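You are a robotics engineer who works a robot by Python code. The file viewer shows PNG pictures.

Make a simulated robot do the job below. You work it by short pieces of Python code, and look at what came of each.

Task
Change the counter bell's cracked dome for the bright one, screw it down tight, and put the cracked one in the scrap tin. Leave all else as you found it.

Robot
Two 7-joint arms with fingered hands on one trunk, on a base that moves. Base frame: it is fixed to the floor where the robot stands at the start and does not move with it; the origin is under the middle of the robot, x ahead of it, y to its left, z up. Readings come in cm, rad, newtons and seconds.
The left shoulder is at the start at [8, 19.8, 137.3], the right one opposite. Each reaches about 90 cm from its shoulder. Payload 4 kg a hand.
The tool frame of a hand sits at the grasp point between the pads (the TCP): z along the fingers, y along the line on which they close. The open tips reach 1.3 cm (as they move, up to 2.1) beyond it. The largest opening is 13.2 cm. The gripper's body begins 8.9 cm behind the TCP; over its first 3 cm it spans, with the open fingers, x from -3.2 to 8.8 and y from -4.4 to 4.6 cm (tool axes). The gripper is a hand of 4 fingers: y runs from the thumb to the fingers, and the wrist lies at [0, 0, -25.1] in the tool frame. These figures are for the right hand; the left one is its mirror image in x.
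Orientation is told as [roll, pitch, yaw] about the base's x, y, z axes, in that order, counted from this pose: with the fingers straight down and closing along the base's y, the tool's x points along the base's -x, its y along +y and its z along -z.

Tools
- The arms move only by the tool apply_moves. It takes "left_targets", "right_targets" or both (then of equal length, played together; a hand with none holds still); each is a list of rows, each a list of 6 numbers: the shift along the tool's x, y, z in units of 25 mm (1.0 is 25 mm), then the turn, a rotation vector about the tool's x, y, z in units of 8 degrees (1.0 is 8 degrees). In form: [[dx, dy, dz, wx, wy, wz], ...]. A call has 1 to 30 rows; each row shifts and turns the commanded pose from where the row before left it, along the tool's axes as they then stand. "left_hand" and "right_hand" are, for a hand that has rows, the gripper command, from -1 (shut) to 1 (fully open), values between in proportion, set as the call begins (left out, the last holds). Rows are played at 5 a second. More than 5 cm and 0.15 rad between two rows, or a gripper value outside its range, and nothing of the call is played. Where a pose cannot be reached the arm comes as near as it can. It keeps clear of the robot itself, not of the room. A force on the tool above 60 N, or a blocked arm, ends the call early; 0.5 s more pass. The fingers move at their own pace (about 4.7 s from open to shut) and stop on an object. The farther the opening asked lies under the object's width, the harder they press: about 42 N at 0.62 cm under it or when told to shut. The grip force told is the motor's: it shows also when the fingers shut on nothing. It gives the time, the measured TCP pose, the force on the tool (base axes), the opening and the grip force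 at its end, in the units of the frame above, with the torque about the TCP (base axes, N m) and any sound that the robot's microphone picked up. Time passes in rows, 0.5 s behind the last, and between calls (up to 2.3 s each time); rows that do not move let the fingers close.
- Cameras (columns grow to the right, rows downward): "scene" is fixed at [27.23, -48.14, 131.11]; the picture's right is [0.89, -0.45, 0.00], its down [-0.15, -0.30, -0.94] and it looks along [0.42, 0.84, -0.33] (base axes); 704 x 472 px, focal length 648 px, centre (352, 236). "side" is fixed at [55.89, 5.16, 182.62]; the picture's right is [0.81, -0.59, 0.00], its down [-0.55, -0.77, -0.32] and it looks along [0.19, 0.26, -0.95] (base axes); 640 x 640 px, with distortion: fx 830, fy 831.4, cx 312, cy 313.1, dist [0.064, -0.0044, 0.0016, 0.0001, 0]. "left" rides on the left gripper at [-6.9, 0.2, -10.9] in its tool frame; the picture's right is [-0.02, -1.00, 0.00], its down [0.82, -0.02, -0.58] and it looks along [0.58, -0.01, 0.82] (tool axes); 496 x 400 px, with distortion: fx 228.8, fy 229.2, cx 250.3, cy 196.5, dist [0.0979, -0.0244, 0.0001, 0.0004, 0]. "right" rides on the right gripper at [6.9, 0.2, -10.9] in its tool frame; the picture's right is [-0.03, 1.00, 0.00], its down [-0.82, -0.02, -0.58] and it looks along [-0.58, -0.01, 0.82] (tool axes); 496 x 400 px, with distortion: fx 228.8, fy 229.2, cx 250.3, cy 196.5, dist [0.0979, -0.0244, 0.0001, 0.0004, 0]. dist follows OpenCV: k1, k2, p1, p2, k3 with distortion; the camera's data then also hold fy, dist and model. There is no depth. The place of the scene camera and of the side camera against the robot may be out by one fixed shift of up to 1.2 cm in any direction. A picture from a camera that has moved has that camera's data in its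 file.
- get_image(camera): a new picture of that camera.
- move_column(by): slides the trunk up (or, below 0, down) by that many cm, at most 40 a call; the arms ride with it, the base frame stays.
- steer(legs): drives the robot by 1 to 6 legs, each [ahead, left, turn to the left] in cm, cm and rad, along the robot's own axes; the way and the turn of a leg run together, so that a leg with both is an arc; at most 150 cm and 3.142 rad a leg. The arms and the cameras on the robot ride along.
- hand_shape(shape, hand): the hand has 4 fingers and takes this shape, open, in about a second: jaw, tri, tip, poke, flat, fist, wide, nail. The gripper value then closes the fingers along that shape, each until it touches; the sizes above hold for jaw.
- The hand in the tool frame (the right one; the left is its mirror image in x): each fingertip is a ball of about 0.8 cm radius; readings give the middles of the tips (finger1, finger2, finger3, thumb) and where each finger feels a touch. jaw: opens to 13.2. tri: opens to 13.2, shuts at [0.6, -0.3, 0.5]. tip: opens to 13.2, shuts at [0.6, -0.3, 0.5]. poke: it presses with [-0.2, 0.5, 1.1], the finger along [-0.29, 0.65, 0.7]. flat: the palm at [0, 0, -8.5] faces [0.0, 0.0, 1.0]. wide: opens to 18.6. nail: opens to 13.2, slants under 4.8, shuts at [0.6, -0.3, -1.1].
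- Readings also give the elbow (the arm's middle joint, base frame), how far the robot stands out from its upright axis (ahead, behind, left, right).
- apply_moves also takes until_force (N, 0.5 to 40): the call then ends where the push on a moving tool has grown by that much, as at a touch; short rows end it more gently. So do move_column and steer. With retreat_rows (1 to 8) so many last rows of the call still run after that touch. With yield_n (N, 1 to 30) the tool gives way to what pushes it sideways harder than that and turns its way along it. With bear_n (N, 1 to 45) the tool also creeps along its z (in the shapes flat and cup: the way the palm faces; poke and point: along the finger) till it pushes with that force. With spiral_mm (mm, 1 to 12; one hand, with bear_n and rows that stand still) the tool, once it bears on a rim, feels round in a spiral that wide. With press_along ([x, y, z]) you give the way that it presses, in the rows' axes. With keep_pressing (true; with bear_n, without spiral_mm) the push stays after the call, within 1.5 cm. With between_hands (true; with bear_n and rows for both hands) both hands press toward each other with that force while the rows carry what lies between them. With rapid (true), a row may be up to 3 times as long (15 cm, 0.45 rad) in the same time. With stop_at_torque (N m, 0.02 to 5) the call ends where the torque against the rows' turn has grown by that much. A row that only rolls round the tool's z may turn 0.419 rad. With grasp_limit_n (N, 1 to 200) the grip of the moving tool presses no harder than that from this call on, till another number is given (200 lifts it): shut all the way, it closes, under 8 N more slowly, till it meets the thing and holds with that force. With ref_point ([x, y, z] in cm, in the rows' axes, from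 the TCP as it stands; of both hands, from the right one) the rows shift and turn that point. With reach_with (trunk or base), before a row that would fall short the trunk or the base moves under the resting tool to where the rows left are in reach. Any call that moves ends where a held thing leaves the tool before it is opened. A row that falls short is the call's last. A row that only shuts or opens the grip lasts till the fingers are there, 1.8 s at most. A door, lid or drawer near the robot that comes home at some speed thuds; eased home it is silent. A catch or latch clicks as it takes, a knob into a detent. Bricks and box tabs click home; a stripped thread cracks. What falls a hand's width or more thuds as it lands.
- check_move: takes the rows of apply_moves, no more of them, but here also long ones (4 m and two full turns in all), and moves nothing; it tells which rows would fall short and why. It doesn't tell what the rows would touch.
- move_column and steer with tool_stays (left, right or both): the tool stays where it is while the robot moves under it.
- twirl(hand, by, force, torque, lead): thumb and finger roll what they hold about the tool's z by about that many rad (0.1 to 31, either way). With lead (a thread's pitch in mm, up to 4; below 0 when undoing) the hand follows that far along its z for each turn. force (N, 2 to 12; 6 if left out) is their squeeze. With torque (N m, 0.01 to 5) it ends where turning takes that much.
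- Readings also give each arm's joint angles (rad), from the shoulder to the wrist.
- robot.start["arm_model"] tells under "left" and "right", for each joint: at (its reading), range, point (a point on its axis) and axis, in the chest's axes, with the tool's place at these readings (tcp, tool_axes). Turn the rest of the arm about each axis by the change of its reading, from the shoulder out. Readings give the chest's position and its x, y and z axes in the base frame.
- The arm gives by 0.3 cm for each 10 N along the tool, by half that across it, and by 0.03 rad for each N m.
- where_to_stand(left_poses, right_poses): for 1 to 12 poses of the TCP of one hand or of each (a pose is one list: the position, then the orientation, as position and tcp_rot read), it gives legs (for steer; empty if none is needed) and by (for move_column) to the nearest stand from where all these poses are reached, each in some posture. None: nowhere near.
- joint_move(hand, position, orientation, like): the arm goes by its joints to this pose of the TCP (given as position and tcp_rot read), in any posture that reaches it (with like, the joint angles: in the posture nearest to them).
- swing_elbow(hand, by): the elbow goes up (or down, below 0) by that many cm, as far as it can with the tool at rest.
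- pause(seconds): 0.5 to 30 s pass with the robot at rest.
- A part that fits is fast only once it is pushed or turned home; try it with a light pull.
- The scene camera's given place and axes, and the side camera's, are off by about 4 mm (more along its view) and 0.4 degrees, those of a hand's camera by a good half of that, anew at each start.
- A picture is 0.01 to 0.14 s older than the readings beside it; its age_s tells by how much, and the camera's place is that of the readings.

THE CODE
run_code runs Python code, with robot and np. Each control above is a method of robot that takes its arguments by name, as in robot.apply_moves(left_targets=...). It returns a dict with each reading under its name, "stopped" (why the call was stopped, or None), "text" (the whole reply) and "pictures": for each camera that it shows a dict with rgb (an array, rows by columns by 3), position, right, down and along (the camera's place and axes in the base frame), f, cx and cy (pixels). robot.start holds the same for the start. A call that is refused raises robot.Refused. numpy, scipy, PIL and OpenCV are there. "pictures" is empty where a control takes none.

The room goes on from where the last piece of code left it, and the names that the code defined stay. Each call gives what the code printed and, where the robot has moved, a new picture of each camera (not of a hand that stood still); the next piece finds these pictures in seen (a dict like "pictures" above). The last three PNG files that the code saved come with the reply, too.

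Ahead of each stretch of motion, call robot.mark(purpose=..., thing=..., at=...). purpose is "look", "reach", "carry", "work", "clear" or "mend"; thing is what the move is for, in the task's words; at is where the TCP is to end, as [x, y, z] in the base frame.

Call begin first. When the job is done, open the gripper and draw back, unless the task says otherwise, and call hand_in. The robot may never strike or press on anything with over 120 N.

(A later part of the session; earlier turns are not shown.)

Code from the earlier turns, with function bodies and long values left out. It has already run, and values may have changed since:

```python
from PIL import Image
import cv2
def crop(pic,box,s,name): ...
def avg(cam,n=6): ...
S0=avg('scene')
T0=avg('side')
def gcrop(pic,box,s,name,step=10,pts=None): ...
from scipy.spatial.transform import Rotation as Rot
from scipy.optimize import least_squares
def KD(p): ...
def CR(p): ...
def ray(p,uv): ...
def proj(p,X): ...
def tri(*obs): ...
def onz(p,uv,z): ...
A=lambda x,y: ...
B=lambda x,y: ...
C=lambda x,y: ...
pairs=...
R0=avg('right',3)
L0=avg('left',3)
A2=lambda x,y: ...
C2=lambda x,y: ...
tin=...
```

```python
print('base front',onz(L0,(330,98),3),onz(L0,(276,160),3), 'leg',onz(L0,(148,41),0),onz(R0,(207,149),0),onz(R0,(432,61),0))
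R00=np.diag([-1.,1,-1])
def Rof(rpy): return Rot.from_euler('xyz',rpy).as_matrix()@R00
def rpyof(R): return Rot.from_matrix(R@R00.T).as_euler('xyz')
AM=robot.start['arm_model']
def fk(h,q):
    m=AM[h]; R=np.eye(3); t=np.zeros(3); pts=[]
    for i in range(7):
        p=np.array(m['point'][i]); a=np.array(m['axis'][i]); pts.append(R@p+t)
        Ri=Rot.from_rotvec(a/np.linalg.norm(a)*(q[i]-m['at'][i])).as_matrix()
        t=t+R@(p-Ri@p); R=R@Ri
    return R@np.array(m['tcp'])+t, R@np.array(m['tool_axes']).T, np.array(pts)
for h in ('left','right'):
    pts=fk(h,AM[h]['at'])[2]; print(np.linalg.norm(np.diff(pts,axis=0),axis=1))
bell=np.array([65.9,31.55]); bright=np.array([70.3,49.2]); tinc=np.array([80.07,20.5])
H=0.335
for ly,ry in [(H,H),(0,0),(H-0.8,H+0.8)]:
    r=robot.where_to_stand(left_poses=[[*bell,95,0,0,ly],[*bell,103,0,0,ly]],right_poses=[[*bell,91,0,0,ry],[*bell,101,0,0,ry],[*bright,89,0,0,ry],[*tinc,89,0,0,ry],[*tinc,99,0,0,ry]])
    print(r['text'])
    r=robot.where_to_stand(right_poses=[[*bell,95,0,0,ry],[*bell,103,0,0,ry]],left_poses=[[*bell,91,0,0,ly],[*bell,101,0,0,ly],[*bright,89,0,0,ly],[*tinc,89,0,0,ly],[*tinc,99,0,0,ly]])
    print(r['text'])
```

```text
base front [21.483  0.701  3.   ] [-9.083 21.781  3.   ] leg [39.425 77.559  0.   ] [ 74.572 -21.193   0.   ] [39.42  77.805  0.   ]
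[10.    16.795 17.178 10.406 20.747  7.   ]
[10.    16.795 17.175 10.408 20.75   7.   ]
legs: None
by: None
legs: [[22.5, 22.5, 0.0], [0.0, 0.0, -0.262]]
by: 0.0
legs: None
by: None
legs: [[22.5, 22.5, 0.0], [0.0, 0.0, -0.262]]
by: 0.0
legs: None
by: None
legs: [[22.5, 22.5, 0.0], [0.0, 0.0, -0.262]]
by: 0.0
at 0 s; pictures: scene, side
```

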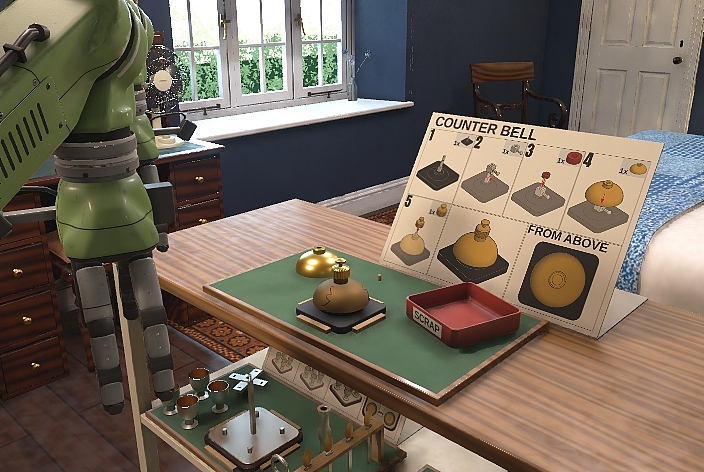

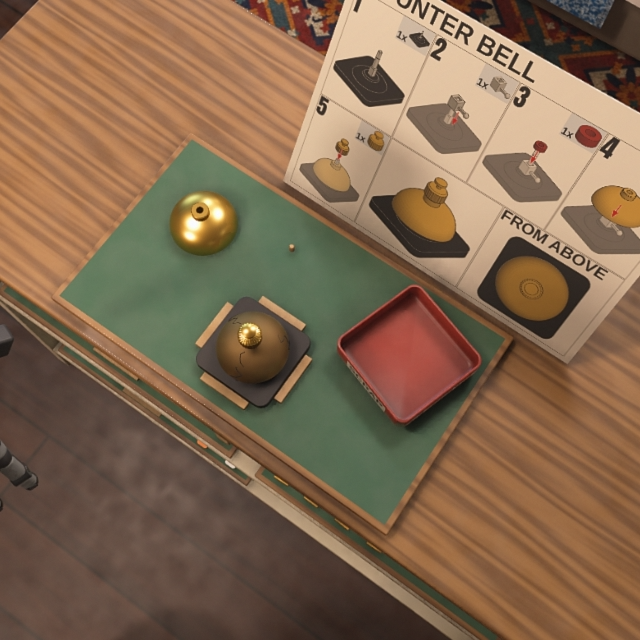

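```python
def ik(h,pos,R,base,q0=None,cz=137.33):
    bx,by,th=base; Rb=Rot.from_euler('z',th).as_matrix()
    p=Rb.T@(np.array(pos)-np.array([bx,by,cz])); Rc=Rb.T@R
    m=AM[h]; lo,hi=np.array(m['range']).T; q0=np.clip(m['at'] if q0 is None else q0,lo+1e-3,hi-1e-3)
    def f(q):
        t,Rr,_=fk(h,q); return np.r_[t-p,30*Rot.from_matrix(Rr@Rc.T).as_rotvec(),0.05*(q-q0)]
    s=least_squares(f,q0,bounds=(lo,hi)); return s.x,np.linalg.norm(s.fun[:6])
n=np.array([np.cos(H),np.sin(H)]); t=np.array([-np.sin(H),np.cos(H)])
for nn,ll in [(31,3),(31,-1),(33,1)]:
    b=(*(nn*n+ll*t),H); print('stand',nn,ll,np.round(b,1))
    for nm,h,p,y in [('knob','right',[*bell,95],H),('knobup','right',[*bell,103],H),('bell','left',[*bell,91],-0.75),('bellup','left',[*bell,100],-.75),('tin','left',[*tinc,89],-0.75),('tinup','left',[*tinc,98],-0.75),('bright','left',[*bright,89],-0.75)]:
        q,e=ik(h,p,Rof([0,0,y]),b); print(' ',nm,q,round(e,2))
```

```text
stand 31 3 [28.3 13.   0.3]
  knob [-0.637 -0.214  1.13   0.986  2.197  2.448  1.263] 0.0
  knobup [-0.637 -0.227  1.392  0.869  1.932  2.769  0.998] 0.0
  bell [-0.407 -0.462  1.181  1.102  0.84  -2.297  1.732] 0.0
  bellup [-0.407 -0.503  1.436  1.072  1.132 -2.68   2.024] 0.0
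  tin [-0.598  0.346  0.685  0.595  0.658 -1.991  1.741] 0.0
  tinup [-0.598  0.32   0.874  0.641  0.857 -2.323  1.94 ] 0.0
  bright [ 0.016 -0.115  0.959  0.904  0.764 -2.179  1.234] 0.0
stand 31 -1 [29.6  9.2  0.3]
  knob [-0.709 -0.089  1.053  0.924  2.217  2.42   1.356] 0.0
  knobup [-0.709 -0.084  1.277  0.837  1.942  2.757  1.081] 0.0
  bell [-0.303 -0.515  1.181  1.165  0.851 -2.314  1.639] 0.0
  bellup [-0.303 -0.561  1.438  1.141  1.164 -2.716  1.952] 0.0
  tin [-0.533  0.221  0.781  0.659  0.685 -2.042  1.703] 0.0
  tinup [-0.533  0.203  0.963  0.701  0.898 -2.381  1.915] 0.0
  bright [ 0.107 -0.1    0.944  0.906  0.765 -2.181  1.144] 0.0
stand 33 1 [30.8 11.8  0.3]
  knob [-0.704 -0.225  1.127  1.006  2.188  2.46   1.321] 0.0
  knobup [-0.704 -0.24   1.393  0.888  1.914  2.788  1.047] 0.0
  bell [-0.376 -0.573  1.203  1.199  0.85  -2.311  1.711] 0.0
  bellup [-0.376 -0.631  1.472  1.173  1.154 -2.704  2.015] 0.0
  tin [-0.588  0.184  0.811  0.672  0.691 -2.053  1.764] 0.0
  tinup [-0.587  0.167  0.997  0.709  0.905 -2.391  1.977] 0.0
  bright [ 0.064 -0.202  0.997  0.97   0.78  -2.205  1.201] 0.0
at 0 s; pictures: none, as the robot has not moved
```

```python
def show(r,hs=('left','right')):
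    print('stopped:',r['stopped'])
    print('\n'.join(l for l in r['text'].split('\n') if not any(l.startswith(o+'_') for o in ('left','right') if o not in hs) and not l.startswith(('chest axes','stands out')) and 'elbow' not in l))
robot.mark(purpose='reach',thing="counter bell's screw knob",at=[57.9,24.3,103.7])
r=robot.steer(legs=[[30.7,6.5,0.338]]); show(r); last=r
```

```text
stopped: None
time_s: 2.8
left_position: [51.5, 58.93, 103.03]
left_tcp_rot: [0.0, 0.004, 0.343]
left_ft_force: [-0.5, 0.2, 0.7]
left_wrist_torque: [-0.02, 0.02, -0.01]
left_opening: 13.18
left_grasp_force: 0.1
left_shape: jaw
left_fingertips: [[-1.85, 7.33, 0.49], [1.81, 7.37, 0.52], [1.86, -7.45, 0.53], [-1.81, -7.47, 0.58]]
left_joint angles: [0.503, -0.668, 1.662, 1.033, 1.185, -2.742, 2.253]
right_position: [56.51, 24.96, 103.72]
right_tcp_rot: [-0.002, 0.0, 0.346]
right_ft_force: [0.1, -0.7, 0.6]
right_wrist_torque: [0.01, 0.0, -0.01]
right_opening: 13.18
right_grasp_force: 0.1
right_shape: jaw
right_fingertips: [[1.81, 7.44, 0.53], [-1.83, 7.46, 0.52], [-1.85, -7.52, 0.54], [1.79, -7.51, 0.57]]
right_joint angles: [-0.763, -0.75, 1.663, 1.15, 1.847, 2.862, 1.038]
trunk travel left (down, up): [-78.3, 5.7]
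robot x, y, heading: [27.56, 11.56, 0.349]
chest position: [27.82, 11.61, 137.31]
at 3 s; pictures: scene, right, left, side
```

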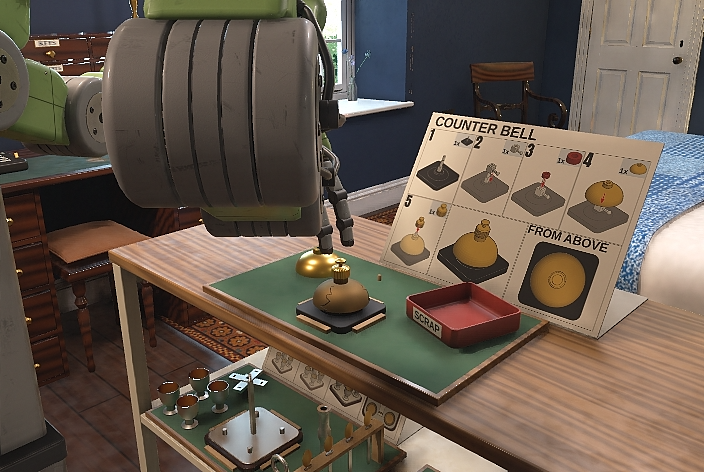

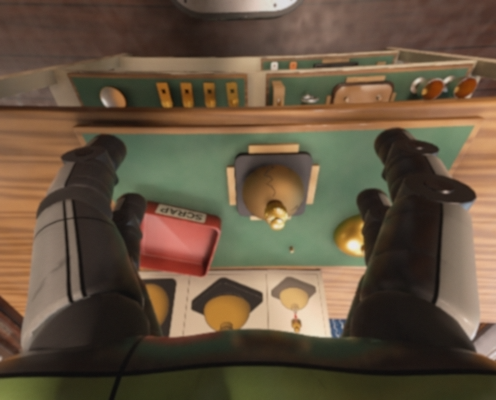

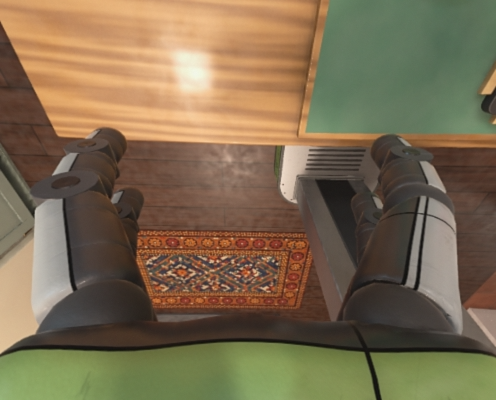

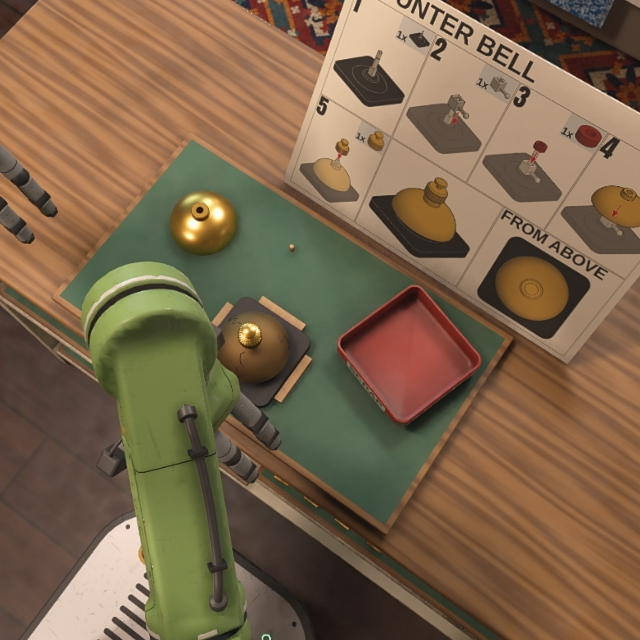

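```python
R1=avg('right'); L1=avg('left'); S1=avg('scene'); T1=avg('side'); st1=last
def tips(r,h):
    return np.array(r[h+'_position'])+np.array(r[h+'_fingertips'])@Rof(r[h+'_tcp_rot']).T
gcrop(R1,(200,130,350,270),8,'a.png')
gcrop(T1,(200,390,300,500),9,'b.png',10,proj(T1,tips(st1,'right'))-.5)
gcrop(S1,(290,170,380,270),10,'c.png',10,proj(S1,tips(st1,'right'))-.5)
print(proj(T1,tips(st1,'right')),proj(T1,tips(st1,'left')),proj(S1,tips(st1,'right')),proj(S0,tips(robot.start,'right')),proj(T0,tips(robot.start,'left')),sep='\n')
```

```text
[[125.064 390.105]
 [148.056 360.142]
 [271.914 445.251]
 [249.564 477.226]]
[[-58.822 142.641]
 [-82.841 167.331]
 [ 24.711 240.502]
 [ 48.154 214.542]]
[[252.94  228.185]
 [273.786 221.927]
 [352.779 248.04 ]
 [331.69  256.027]]
[[ 92.983 329.023]
 [133.877 320.693]
 [166.998 402.627]
 [116.227 415.892]]
[[-46.271 361.582]
 [-80.606 382.717]
 [ -6.866 508.592]
 [ 28.59  484.95 ]]
at 3 s; pictures: a.png, b.png, c.png
```

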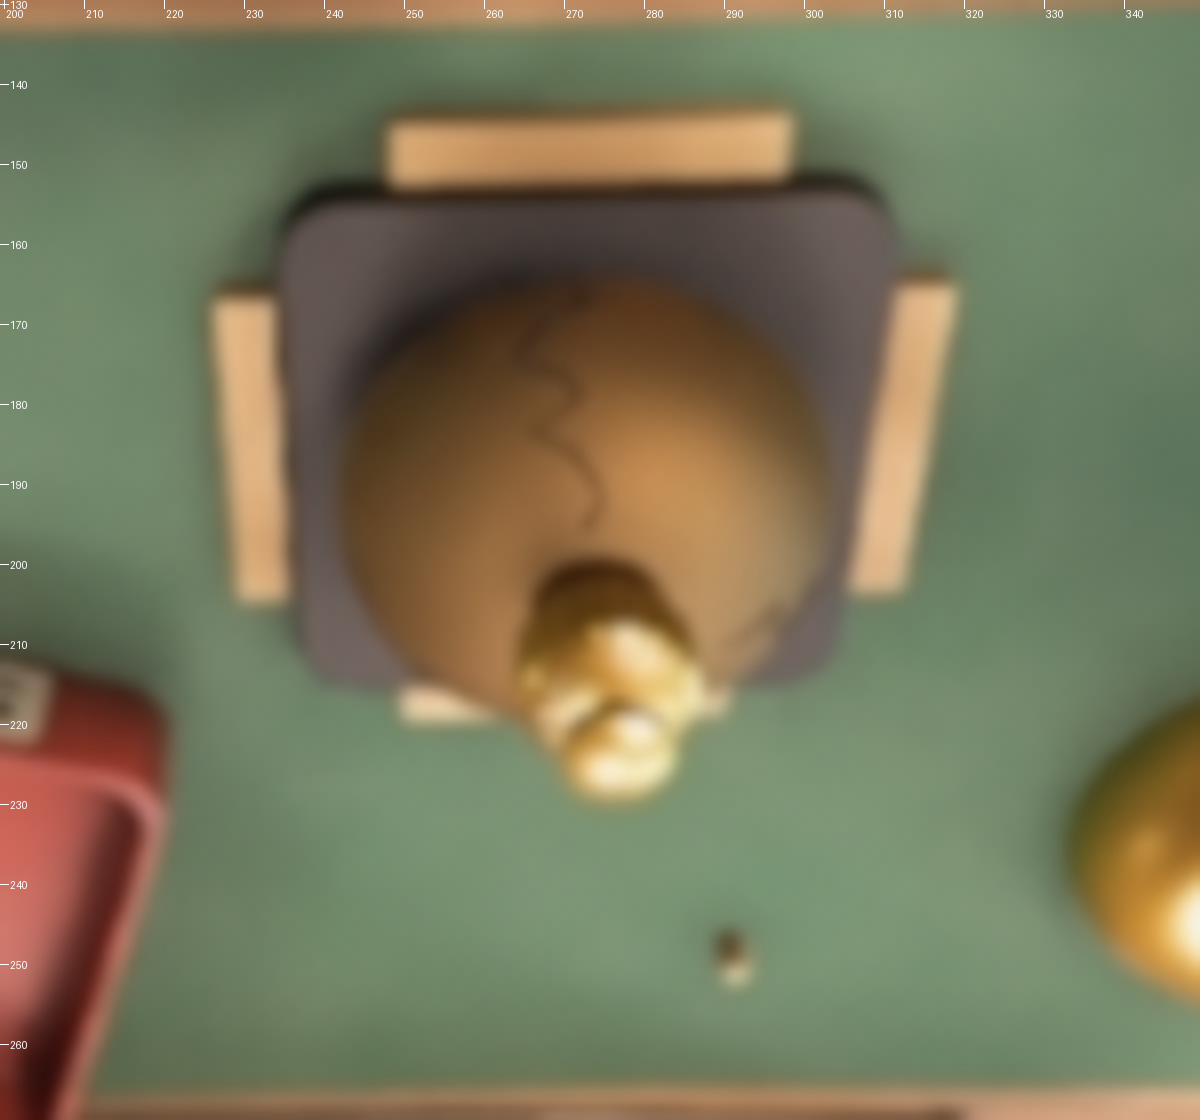

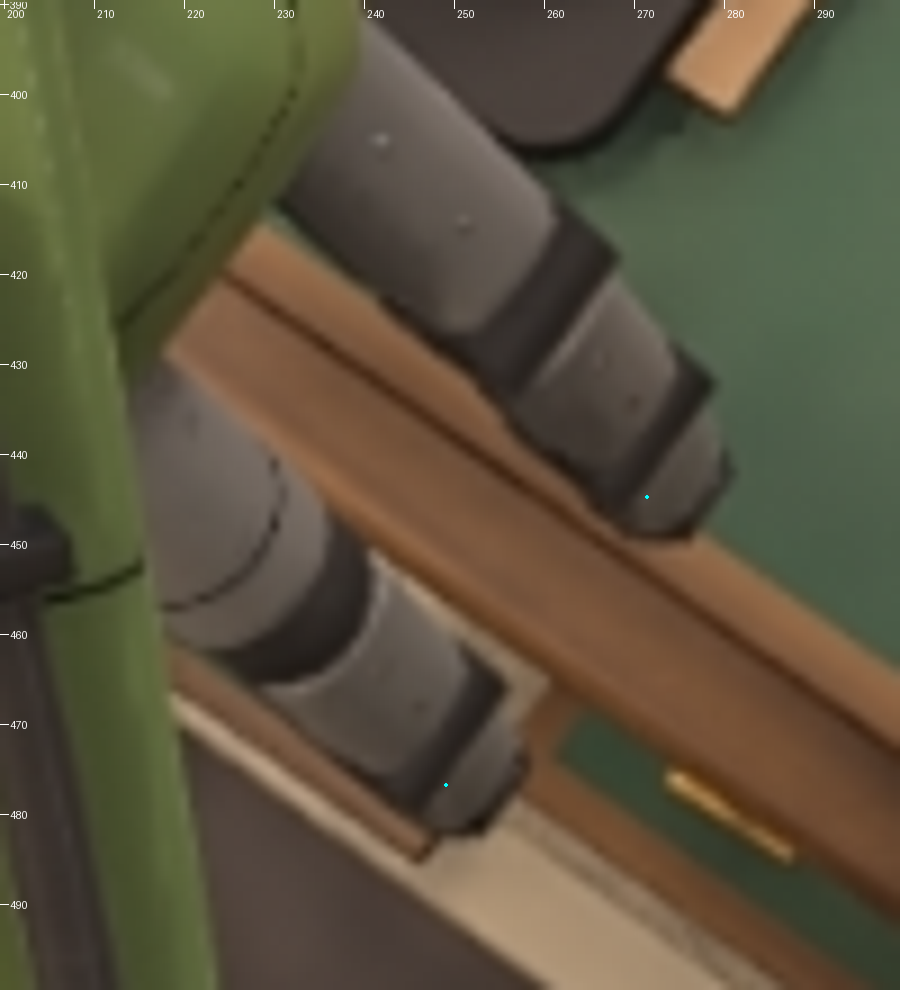

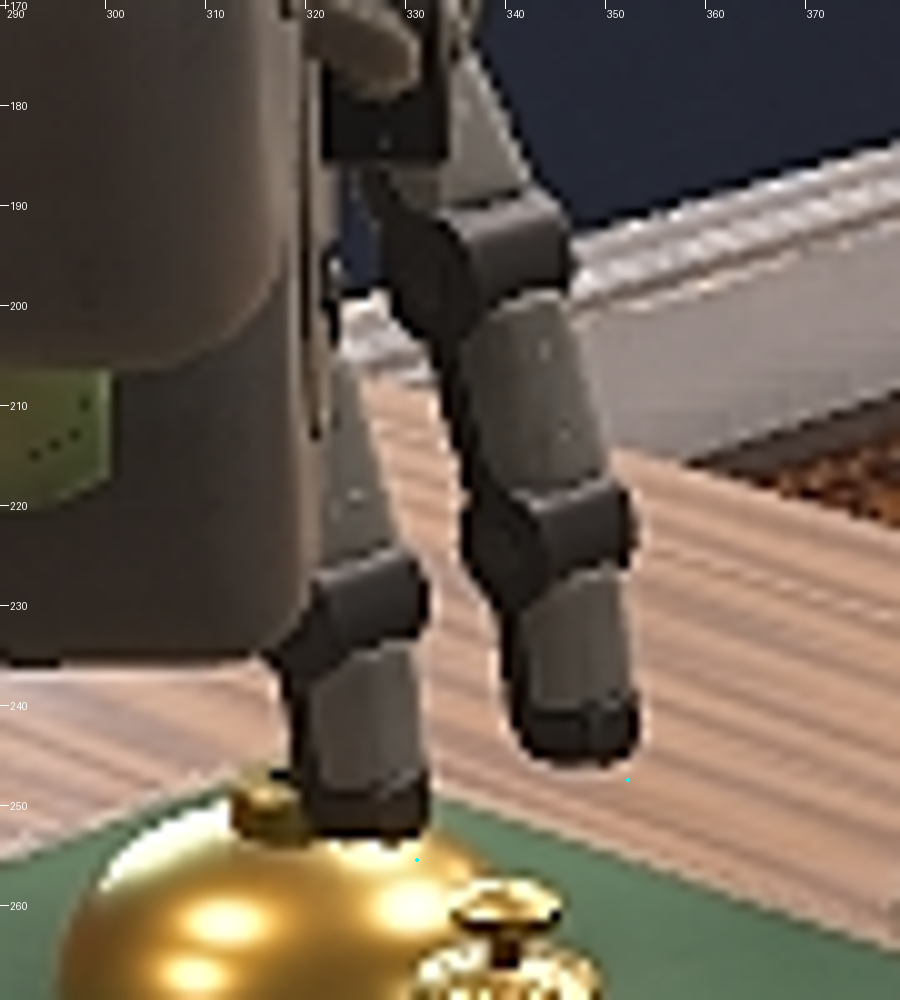

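```python
gcrop(T1,(0,170,110,320),7,'a.png',10,proj(T1,tips(st1,'left'))-.5)
gcrop(R1,(50,100,496,300),3,'b.png',20)
gcrop(L1,(270,40,496,170),6,'c.png',20)
```

```text
at 3 s; pictures: a.png, b.png, c.png
```

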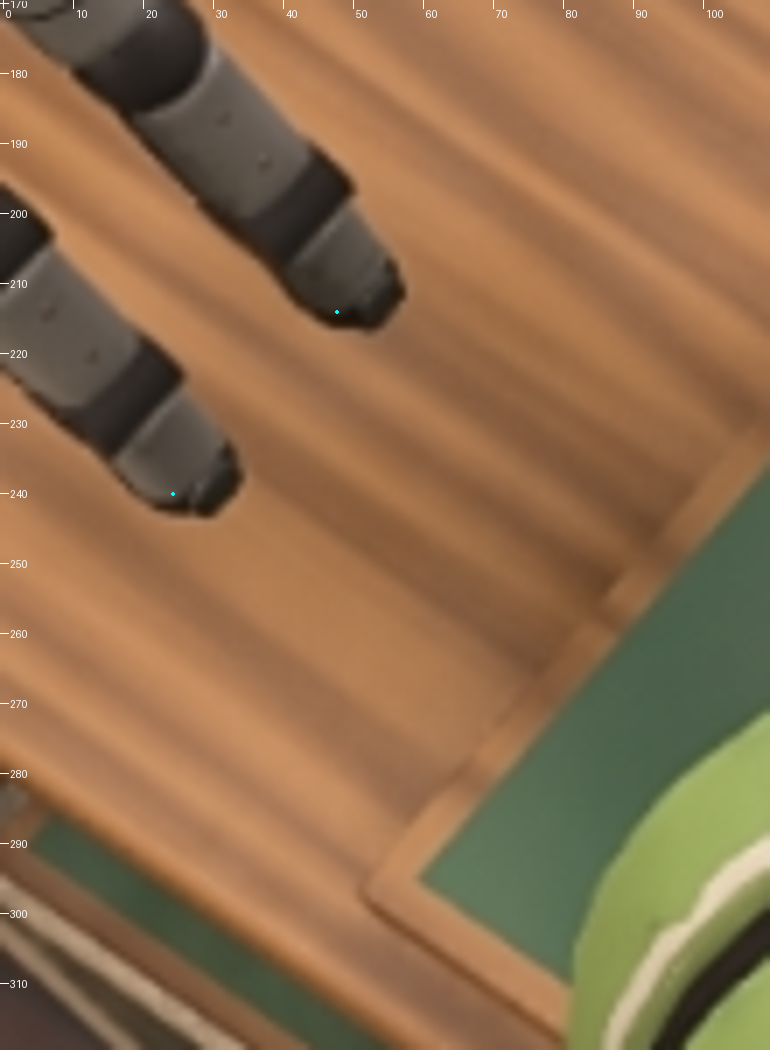

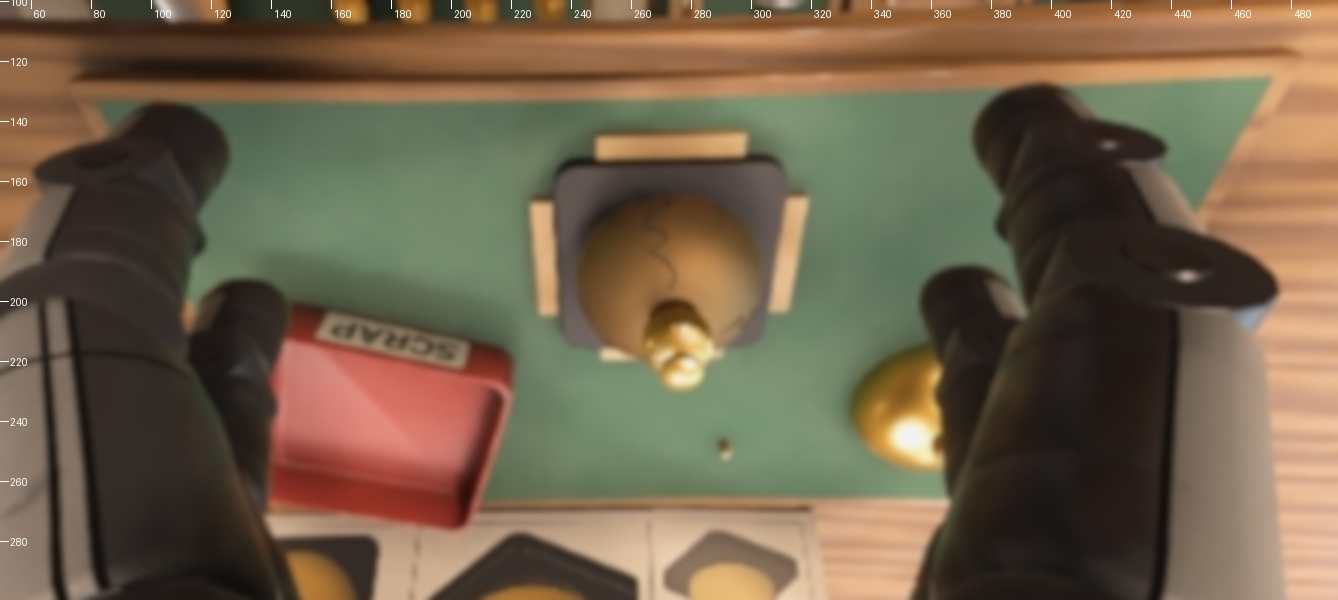

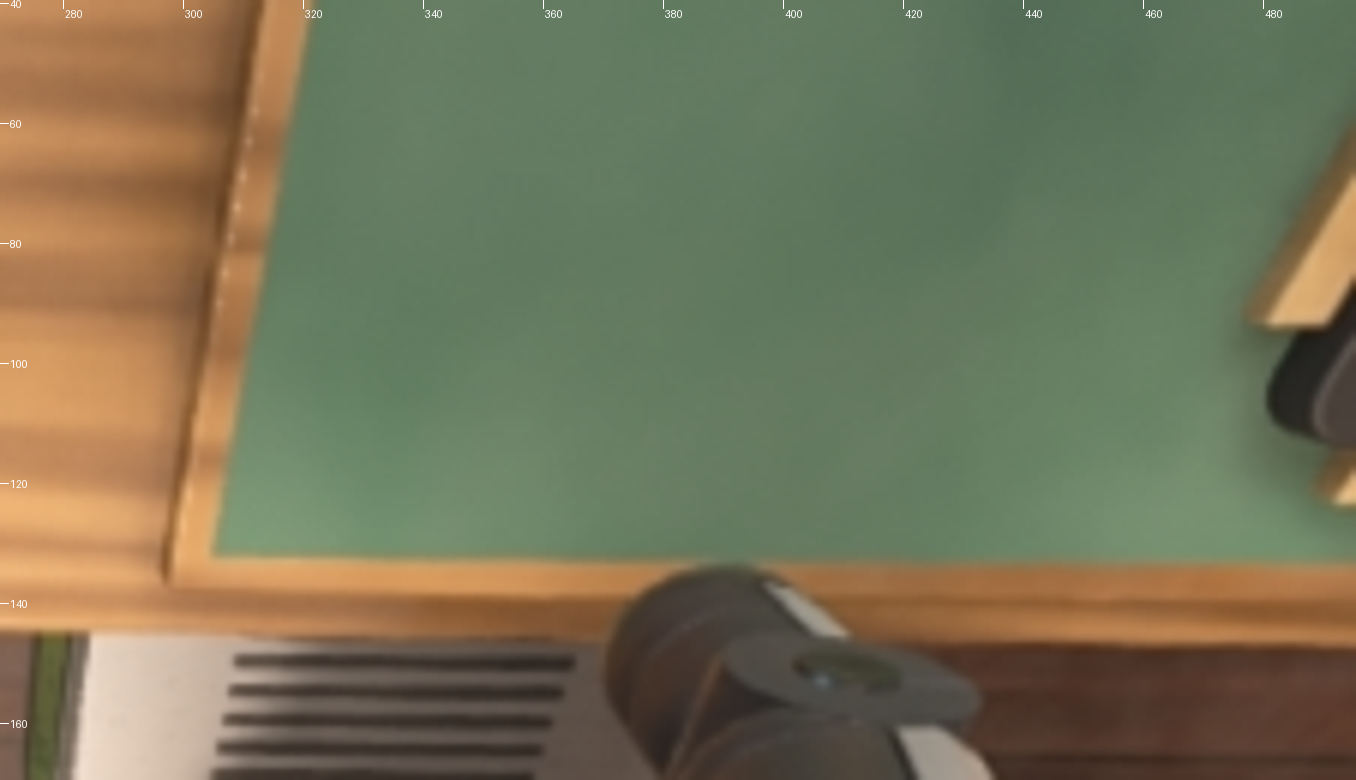

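```python
def mont(items,name,w=15,s=12,cols=4):
    ims=[]
    for p,(u,v) in items:
        gcrop(p,(u-w,v-w,u+w,v+w),s,'/tmp/t.bmp',5); ims.append(Image.open('/tmp/t.bmp').copy())
    W=2*w*s; M=Image.new('RGB',(W*min(cols,len(ims)),W*(-(-len(ims)//cols))))
    for i,im in enumerate(ims): M.paste(im,((i%cols)*W,(i//cols)*W))
    M.save(name)
mont([(T0,(60,295)),(T0,(385,525)),(T0,(505,340)),(T0,(190,140)),(S0,(210,285)),(S0,(435,395)),(S0,(540,320)),(S0,(320,245))],'d.png')
```

```text
at 3 s; pictures: d.png
```

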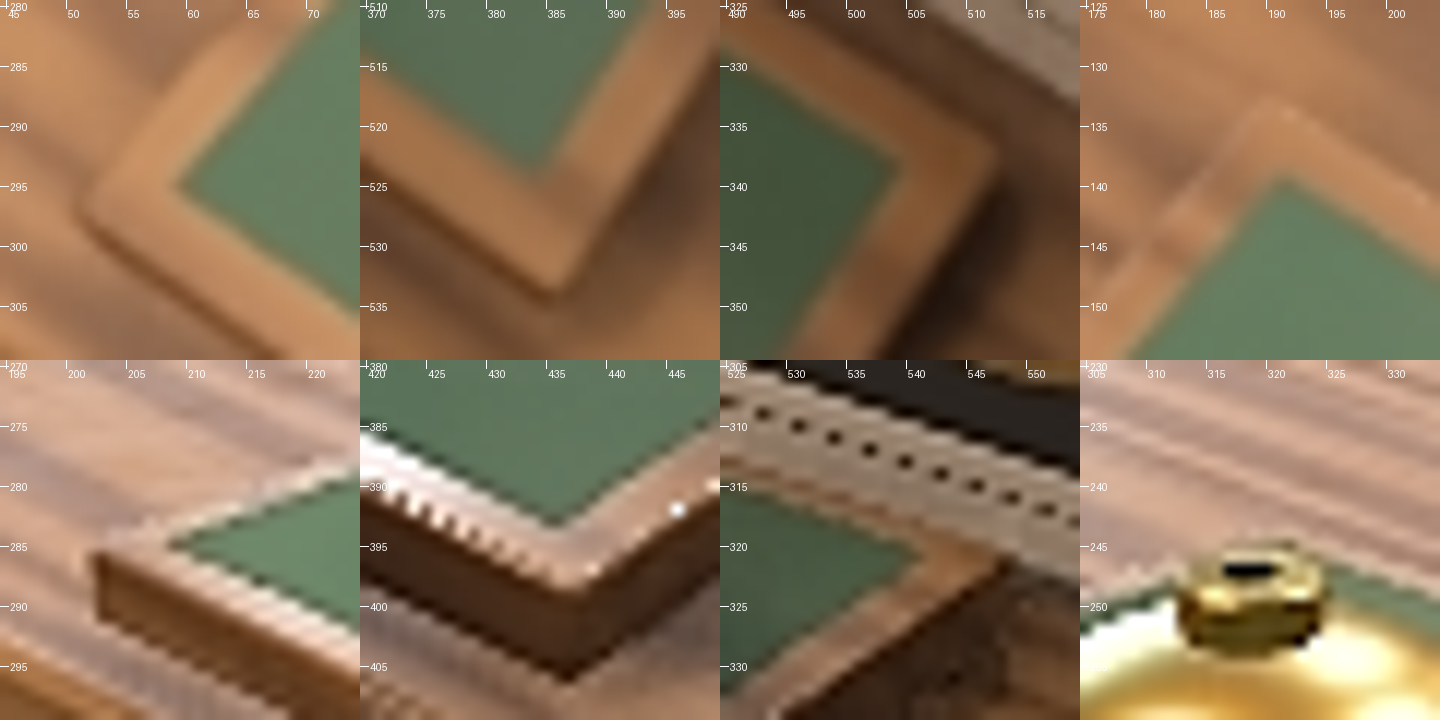

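```python
OBS=[] # (cam, pic, name or xyz, uv, sigma)
for k,(a,b) in pairs.items(): OBS+= [('side',T0,k,a,.5),('scene',S0,k,b,.5)]
for k,a,b in [('mFL',(59.4,295.5),(208.3,285.3)),('mFR',(384.3,525.2),(436.2,394.2)),('mBR',(505.3,338.6),(542.5,321.2))]:
    OBS+= [('side',T0,k,a,.5),('scene',S0,k,b,.5)]
OBS+=[('side',T0,'mBL',(191.6,139.1),.5),('side',T0,'c10',A(381,173),.5),('side',T0,'c11',A(663,125),.5)]
D=lambda x,y:(200+x/8,130+y/8)
for k,uv in dict(c1=D(795,114),c2=D(387,124),c3=D(389,190),c0=D(790,181),c4=D(274,297),c5=D(211,298),c6=D(237,603),c7=D(290,602),c8=D(959,285),c10=D(904,592),c9=D(401,724),c11=D(728,716),knobtop=D(622,757),pegtop=D(736,973),mFL=(50+1274/3,100+77/3),mFR=(50+96/3,100+101/3)).items():
    OBS.append(('right',R1,k,uv,.6))
E=lambda x,y:(270+x/6,40+y/6)
OBS+=[('left',L1,'mFL',E(213,556),.6),('left',L1,'c8',E(1265,325),.7),('left',L1,'c1',E(1333,503),.7)]
tr1=tips(st1,'right'); tl1=tips(st1,'left'); tr0=tips(robot.start,'right')
OBS+=[('scene',S1,tr1[2],(347.4,240.2),1),('scene',S1,tr1[3],(326.4,247.8),1),('scene',S0,tr0[3],(113.7,405),2),('scene',S0,tr0[2],(164.7,391.3),2),('scene',S0,tr0[1],(131.2,312.5),2),
('side',T1,tr1[2],(273.9,442.8),1),('side',T1,tr1[3],(251.1,475.3),1),('side',T1,tl1[3],(50.2,209.8),1.2),('side',T1,tl1[2],(27,236.5),1.2)]
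OBS+=[('right',R1,tr1[0],(50+1032/3,100+138/3),2),('right',R1,tr1[1],(50+968/3,100+308/3),2),('right',R1,tr1[2],(50+243/3,100+322/3),2),('right',R1,tr1[3],(50+170/3,100+156/3),2),('left',L1,tl1[2],E(722,672),2)]
CAMS=['scene','side','right','left']
def corr(p,c):
    q=dict(p); Rc=CR(p); q['position']=np.array(p['position'])+Rc.T@c[:3]
    Rn=Rot.from_rotvec(c[3:6]).as_matrix().T@Rc; q['right'],q['down'],q['along']=Rn; return q
def BA(OBS,verbose=True):
    global CAL,PT
    names=sorted({o[2] for o in OBS if isinstance(o[2],str)})
    X0=[]
    for k in names:
        ob=[(o[1],o[3]) for o in OBS if isinstance(o[2],str) and o[2]==k]
        X0.append(tri(*ob)[0] if len(ob)>1 else onz(*ob[0],87.5))
    def f(x,ret=False):
        c=x[:24].reshape(4,6); sh=x[24:27]; X=dict(zip(names,x[27:].reshape(-1,3))); res=[]
        for cam,p,k,uv,s in OBS:
            res.append((proj(corr(p,c[CAMS.index(cam)]),X[k] if isinstance(k,str) else k)[0]-uv)/s)
        if ret: return res
        for i,p in enumerate((S0,T0)): res+=[(c[i,:3]-CR(p)@sh)/[.4,.4,.8],c[i,3:]/.007]
        for i in (2,3): res+=[c[i,:3]/.2,c[i,3:]/.004]
        res.append(sh/.7)
        for pre in ('c','m'):
            z=np.array([X[k][2] for k in names if k[0]==pre]); res.append((z-z.mean())/.03)
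        return np.concatenate(res)
    s=least_squares(f,np.r_[np.zeros(27),np.ravel(X0)],x_scale='jac')
    CAL=dict(zip(CAMS,s.x[:24].reshape(4,6))); PT=dict(zip(names,s.x[27:].reshape(-1,3)))
    if verbose:
        print(CAL,s.x[24:27]); [print(k,v) for k,v in PT.items()]
        for o,e in zip(OBS,f(s.x,True)):
            if np.linalg.norm(e)>1.5: print('res',o[0],o[2],e*o[4])
BA(OBS)
print('cleat centre',np.mean([PT[k] for k in ('c1','c2','c5','c6','c9','c11','c10','c8')],0))
```

```text
{'scene': array([ 0.846,  0.526, -0.531, -0.005, -0.006,  0.007]), 'side': array([ 1.033, -0.88 ,  0.867, -0.015, -0.017, -0.006]), 'right': array([-0.272,  0.069, -0.451,  0.008,  0.011, -0.005]), 'left': array([-0.756,  1.67 , -0.282,  0.017,  0.011, -0.003])} [ 0.952 -0.048 -0.371]
c0 [59.513 32.75  87.026]
c1 [58.552 32.374 87.034]
c10 [66.476 38.499 87.023]
c11 [70.374 36.657 87.022]
c2 [60.793 26.354 87.03 ]
c3 [61.693 26.656 87.029]
c4 [64.365 25.441 87.012]
c5 [64.684 24.508 87.021]
c6 [70.709 26.693 87.023]
c7 [70.418 27.565 87.02 ]
c8 [60.384 36.291 87.03 ]
c9 [72.557 30.597 87.021]
hole [69.84  49.025 90.463]
knobtop [65.68  31.492 95.05 ]
mBL [75.034 60.044 86.287]
mBR [91.031 15.573 86.282]
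mFL [50.254 51.297 86.291]
mFR [66.401  6.681 86.288]
pegbot [76.841 39.806 86.32 ]
pegtop [76.848 39.833 87.275]
res right mFL [ 1.029 -0.943]
res left mFL [ 1.306 -2.179]
res left c1 [ 0.009 -1.489]
res scene [ 60.801  18.512 103.195] [2.184 0.312]
res scene [ 57.373  17.287 103.165] [2.086 0.653]
res side [ 55.715  52.503 102.443] [ 1.52  -1.926]
res side [ 52.252  51.288 102.507] [ 1.132 -2.484]
res right [ 52.284  31.344 103.175] [-3.842  2.23 ]
res left [ 52.252  51.288 102.507] [-13.165  34.335]
cleat centre [65.566 31.497 87.025]
at 3 s; pictures: none, as the robot has not moved
```

```python
OBS[-1]=('left',L1,tl1[3],E(722,672),2)
BA(OBS)
cc=np.mean([PT[k] for k in ('c1','c2','c5','c6','c9','c11','c10','c8')],0); print('cleat centre',cc)
Sc=corr(S0,CAL['scene']); Tc=corr(T0,CAL['side']); Rc1=corr(R1,CAL['right'])
tin=[tri((Tc,A2(*a)),(Sc,C2(*b))) for a,b in [((82,437),(85,195)),((540,93),(510,86)),((930,545),(878,288)),((470,908),(415,418))]]
print(tin, np.mean([t[0] for t in tin],0))
```

```text
{'scene': array([ 0.182,  0.498, -0.676, -0.006,  0.005,  0.005]), 'side': array([-0.236, -0.003,  0.536, -0.004, -0.   , -0.004]), 'right': array([-0.152,  0.008, -0.215, -0.002,  0.004, -0.002]), 'left': array([-0.006,  0.098, -0.273, -0.001,  0.002,  0.002])} [-0.038 -0.046 -0.326]
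c0 [59.997 32.851 86.767]
c1 [59.073 32.514 86.758]
c10 [67.052 38.617 86.765]
c11 [70.975 36.76  86.764]
c2 [61.238 26.427 86.773]
c3 [62.146 26.727 86.772]
c4 [64.831 25.496 86.756]
c5 [65.145 24.558 86.766]
c6 [71.242 26.733 86.769]
c7 [70.954 27.611 86.765]
c8 [60.943 36.439 86.758]
c9 [73.139 30.657 86.765]
hole [70.476 49.203 90.202]
knobtop [66.065 31.538 94.9  ]
mBL [75.83  60.266 86.113]
mBR [91.712 15.458 86.109]
mFL [50.921 51.355 86.115]
mFR [66.727  6.629 86.116]
pegbot [77.546 39.932 86.047]
pegtop [77.536 39.938 87.046]
cleat centre [66.101 31.588 86.765]
[(array([74.45 , 25.993, 89.234]), [0.02, 0.02]), (array([86.023, 26.466, 89.24 ]), [0.06, 0.06]), (array([86.482, 14.749, 89.233]), [0.01, 0.01]), (array([74.853, 14.362, 89.284]), [0.11, 0.11])] [80.452 20.392 89.248]
at 3 s; pictures: none, as the robot has not moved
```

```python
bell=np.array([66.09,31.57]); bright=PT['hole'][:2].copy(); tinc=np.array([80.45,20.39]); ZM=86.11
def circ(c,z,r,n=48):
    a=np.linspace(0,2*np.pi,n,endpoint=False); return np.c_[c[0]+r*np.cos(a),c[1]+r*np.sin(a),np.full(n,z)]
def zat(p,uv,c,r):
    o,d=ray(p,uv); hd=np.linalg.norm(c-o[:2])-r; return o[2]+d[2]/np.linalg.norm(d[:2])*hd
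print('knurl top',zat(Sc,C(608,365),bell,1.35),'knurl bot',zat(Sc,C(608,443),bell,1.35),'hub bot',zat(Sc,C(608,494),bell,1.05),'rim',zat(Sc,C(608,786),bell,4.1))
print('bright hub bot',zat(Sc,C(392,197),bright,1.05),'rim',zat(Sc,C(392,431),bright,4.1))
pts=np.vstack([circ(bell,93.65,1.36,24),circ(bell,92.35,1.36,24),circ(bell,91.5,1.05,24),circ(bell,88.35,4.2),circ(bright,ZM,4.2),circ(bright,90.2,1.05,24)])
gcrop(S0,(280,235,400,345),10,'a.png',10,proj(Sc,pts)-.5)
gcrop(T0,(160,180,330,420),5,'b.png',10,proj(Tc,pts)-.5)
gcrop(R1,(220,140,370,270),7,'c.png',10,proj(Rc1,pts)-.5)
```

```text
knurl top 93.62125159413276 knurl bot 92.37011104194866 hub bot 91.41220732170873 rim 88.11113241803407
bright hub bot 89.22540591657194 rim 86.07622977889153
at 3 s; pictures: a.png, b.png, c.png
```

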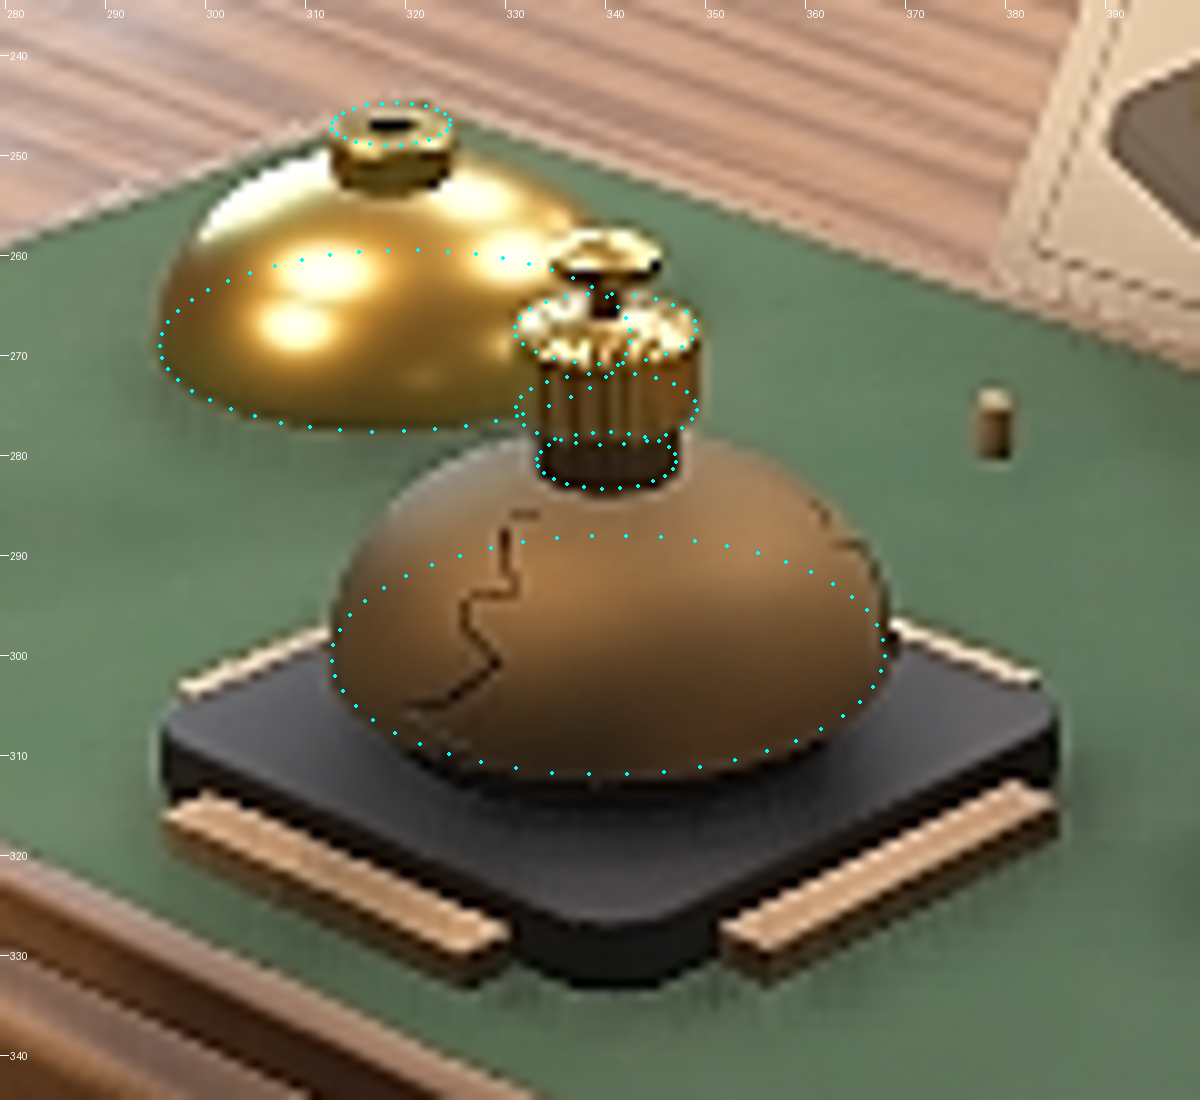

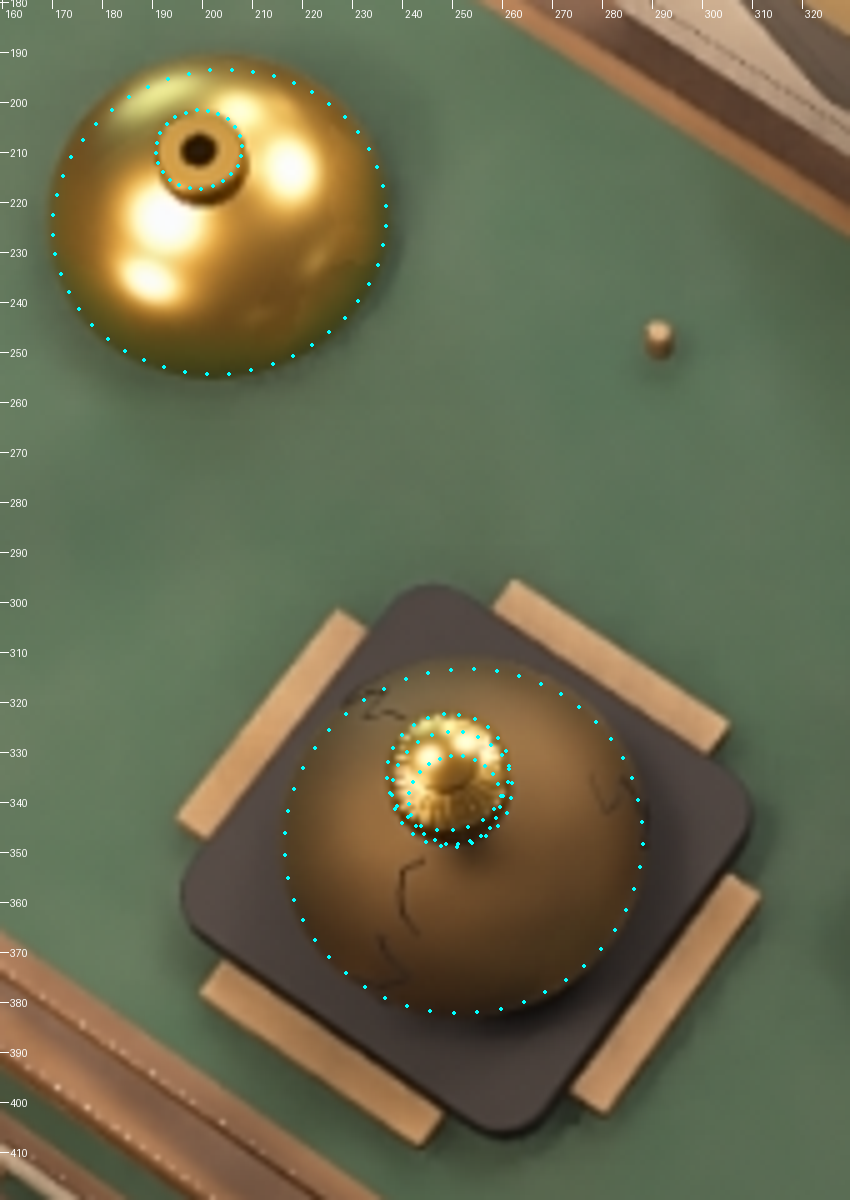

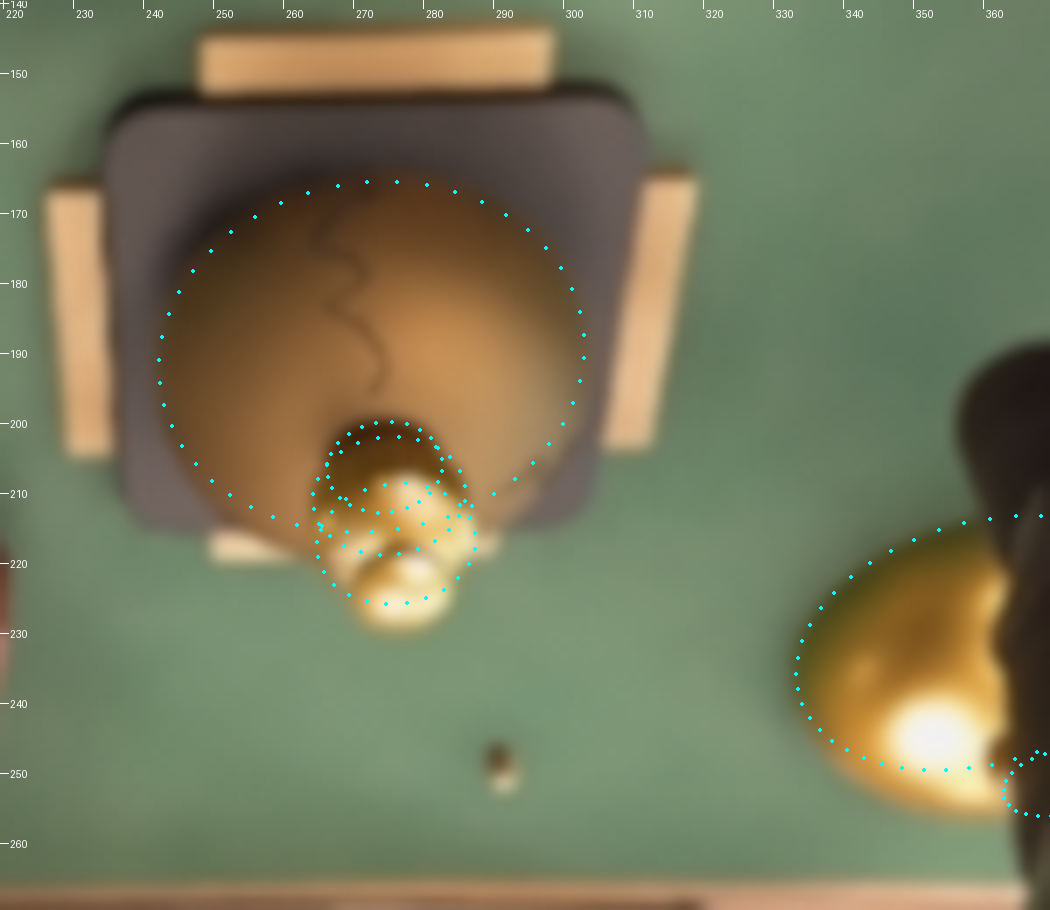

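```python
from scipy.interpolate import PchipInterpolator
def pose(h,r=None):
    r=r or last; return np.array(r[h+'_position'],float),Rof(r[h+'_tcp_rot'])
def torows(p0,R0_,ps,Rs):
    rows=[]
    for p,R in zip(ps,Rs):
        rows.append([*(R0_.T@(p-p0)/2.5),*(Rot.from_matrix(R0_.T@R).as_rotvec()/np.radians(8))]); p0,R0_=p,R
    return [[float(x) for x in r] for r in rows]
def path(h,wps,yaw,n,start=None,turn=(0,1),tilt=(0,0)):
    p0,R0_=start or pose(h); W=np.vstack([p0,wps]); d=np.r_[0,np.cumsum(np.linalg.norm(np.diff(W,axis=0),axis=1)+1e-6)]
    f=PchipInterpolator(d/d[-1],W); u=np.arange(1,n+1)/n; s=0.25*u+0.75*(3*u**2-2*u**3)
    e0=rpyof(R0_); e1=np.array([*tilt,yaw]) if yaw is not None else e0
    w=np.clip((s-turn[0])/(turn[1]-turn[0]),0,1)
    return torows(p0,R0_,f(s),[Rof(e0+(e1-e0)*k) for k in w])
def g(w): return float(np.clip(2*w/13.2-1,-1,1))
def mv(h,rows,grip=None,quiet=False,**kw):
    global last
    a={h+'_targets':rows}
    if grip is not None: a[h+'_hand']=grip
    r=robot.apply_moves(**a,**kw); last=r
    if not quiet: show(r,(h,))
    return r
robot.mark(purpose='reach',thing="counter bell's screw knob",at=[*bell,93.5])
last=robot.hand_shape(shape='tip',hand='right'); show(last,('right',))
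```

```text
stopped: None
time_s: 3.7
right_position: [56.44, 24.95, 103.63]
right_tcp_rot: [0.0, 0.0, 0.346]
right_ft_force: [0.5, 0.8, 1.0]
right_wrist_torque: [-0.01, 0.05, 0.0]
right_opening: 13.18
right_grasp_force: 0.1
right_shape: tip
right_fingertips: [[1.81, 7.44, 0.53], [-1.83, 7.46, 0.52], [-1.85, -7.52, 0.54], [1.79, -7.51, 0.57]]
right_joint angles: [-0.764, -0.75, 1.663, 1.15, 1.847, 2.862, 1.038]
trunk travel left (down, up): [-78.3, 5.7]
robot x, y, heading: [27.55, 11.56, 0.349]
chest position: [27.64, 11.48, 137.32]
at 4 s; pictures: scene, side
```

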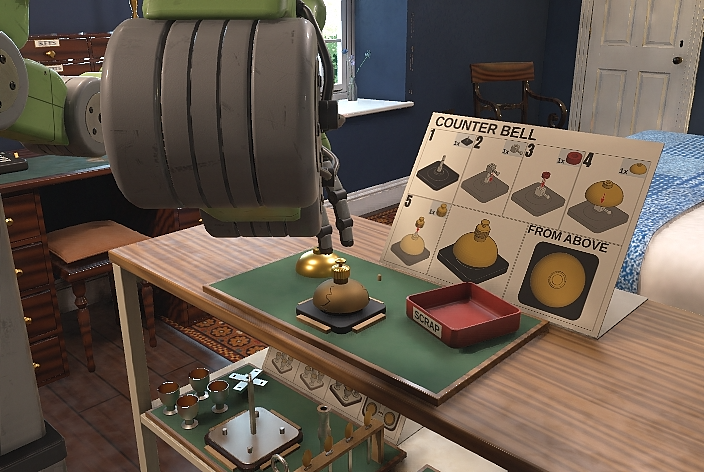

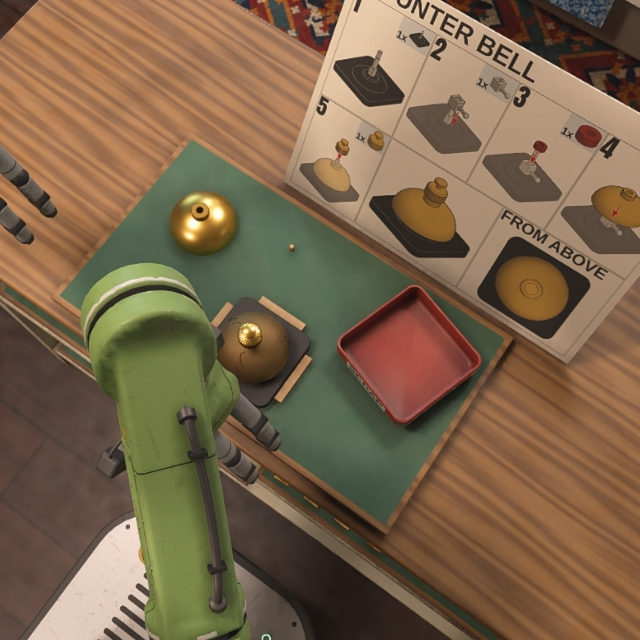

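```python
YK=1.12
def tcp_for(pt,off,yaw): return np.array(pt)-Rof([0,0,yaw])@np.array(off)
tgt=tcp_for([*bell,98],[1.2,0,0],YK)
rows=path('right',[tgt],YK,14)
print(robot.check_move(right_targets=rows)['text'])
robot.mark(purpose='reach',thing="counter bell's screw knob",at=list(tgt))
r=mv('right',rows,g(4.0))
```

```text
every row is in reach
right fingertips at the last pose, as now bent (base frame): [[59.1, 34.1, 97.6], [60.6, 37.4, 97.6], [74.0, 30.9, 97.6], [72.4, 27.7, 97.6]]
stopped: None
time_s: 7.4
right_position: [66.7, 32.53, 98.23]
right_tcp_rot: [-0.001, 0.003, 1.116]
right_ft_force: [0.2, 0.5, 0.2]
right_wrist_torque: [0.01, -0.02, 0.0]
right_opening: 3.98
right_grasp_force: 0.0
right_shape: tip
right_fingertips: [[1.8, 2.84, 0.52], [-1.77, 2.81, 0.44], [-1.78, -2.79, 0.43], [1.78, -2.77, 0.48]]
right_joint angles: [-0.634, -0.14, 1.26, 0.787, 2.189, 2.457, 0.482]
right joints allow a turn about the tool's z of: [2.793, -3.665]
trunk travel left (down, up): [-78.3, 5.7]
robot x, y, heading: [27.55, 11.56, 0.349]
chest position: [27.76, 11.65, 137.29]
at 7 s; pictures: scene, right, side
```

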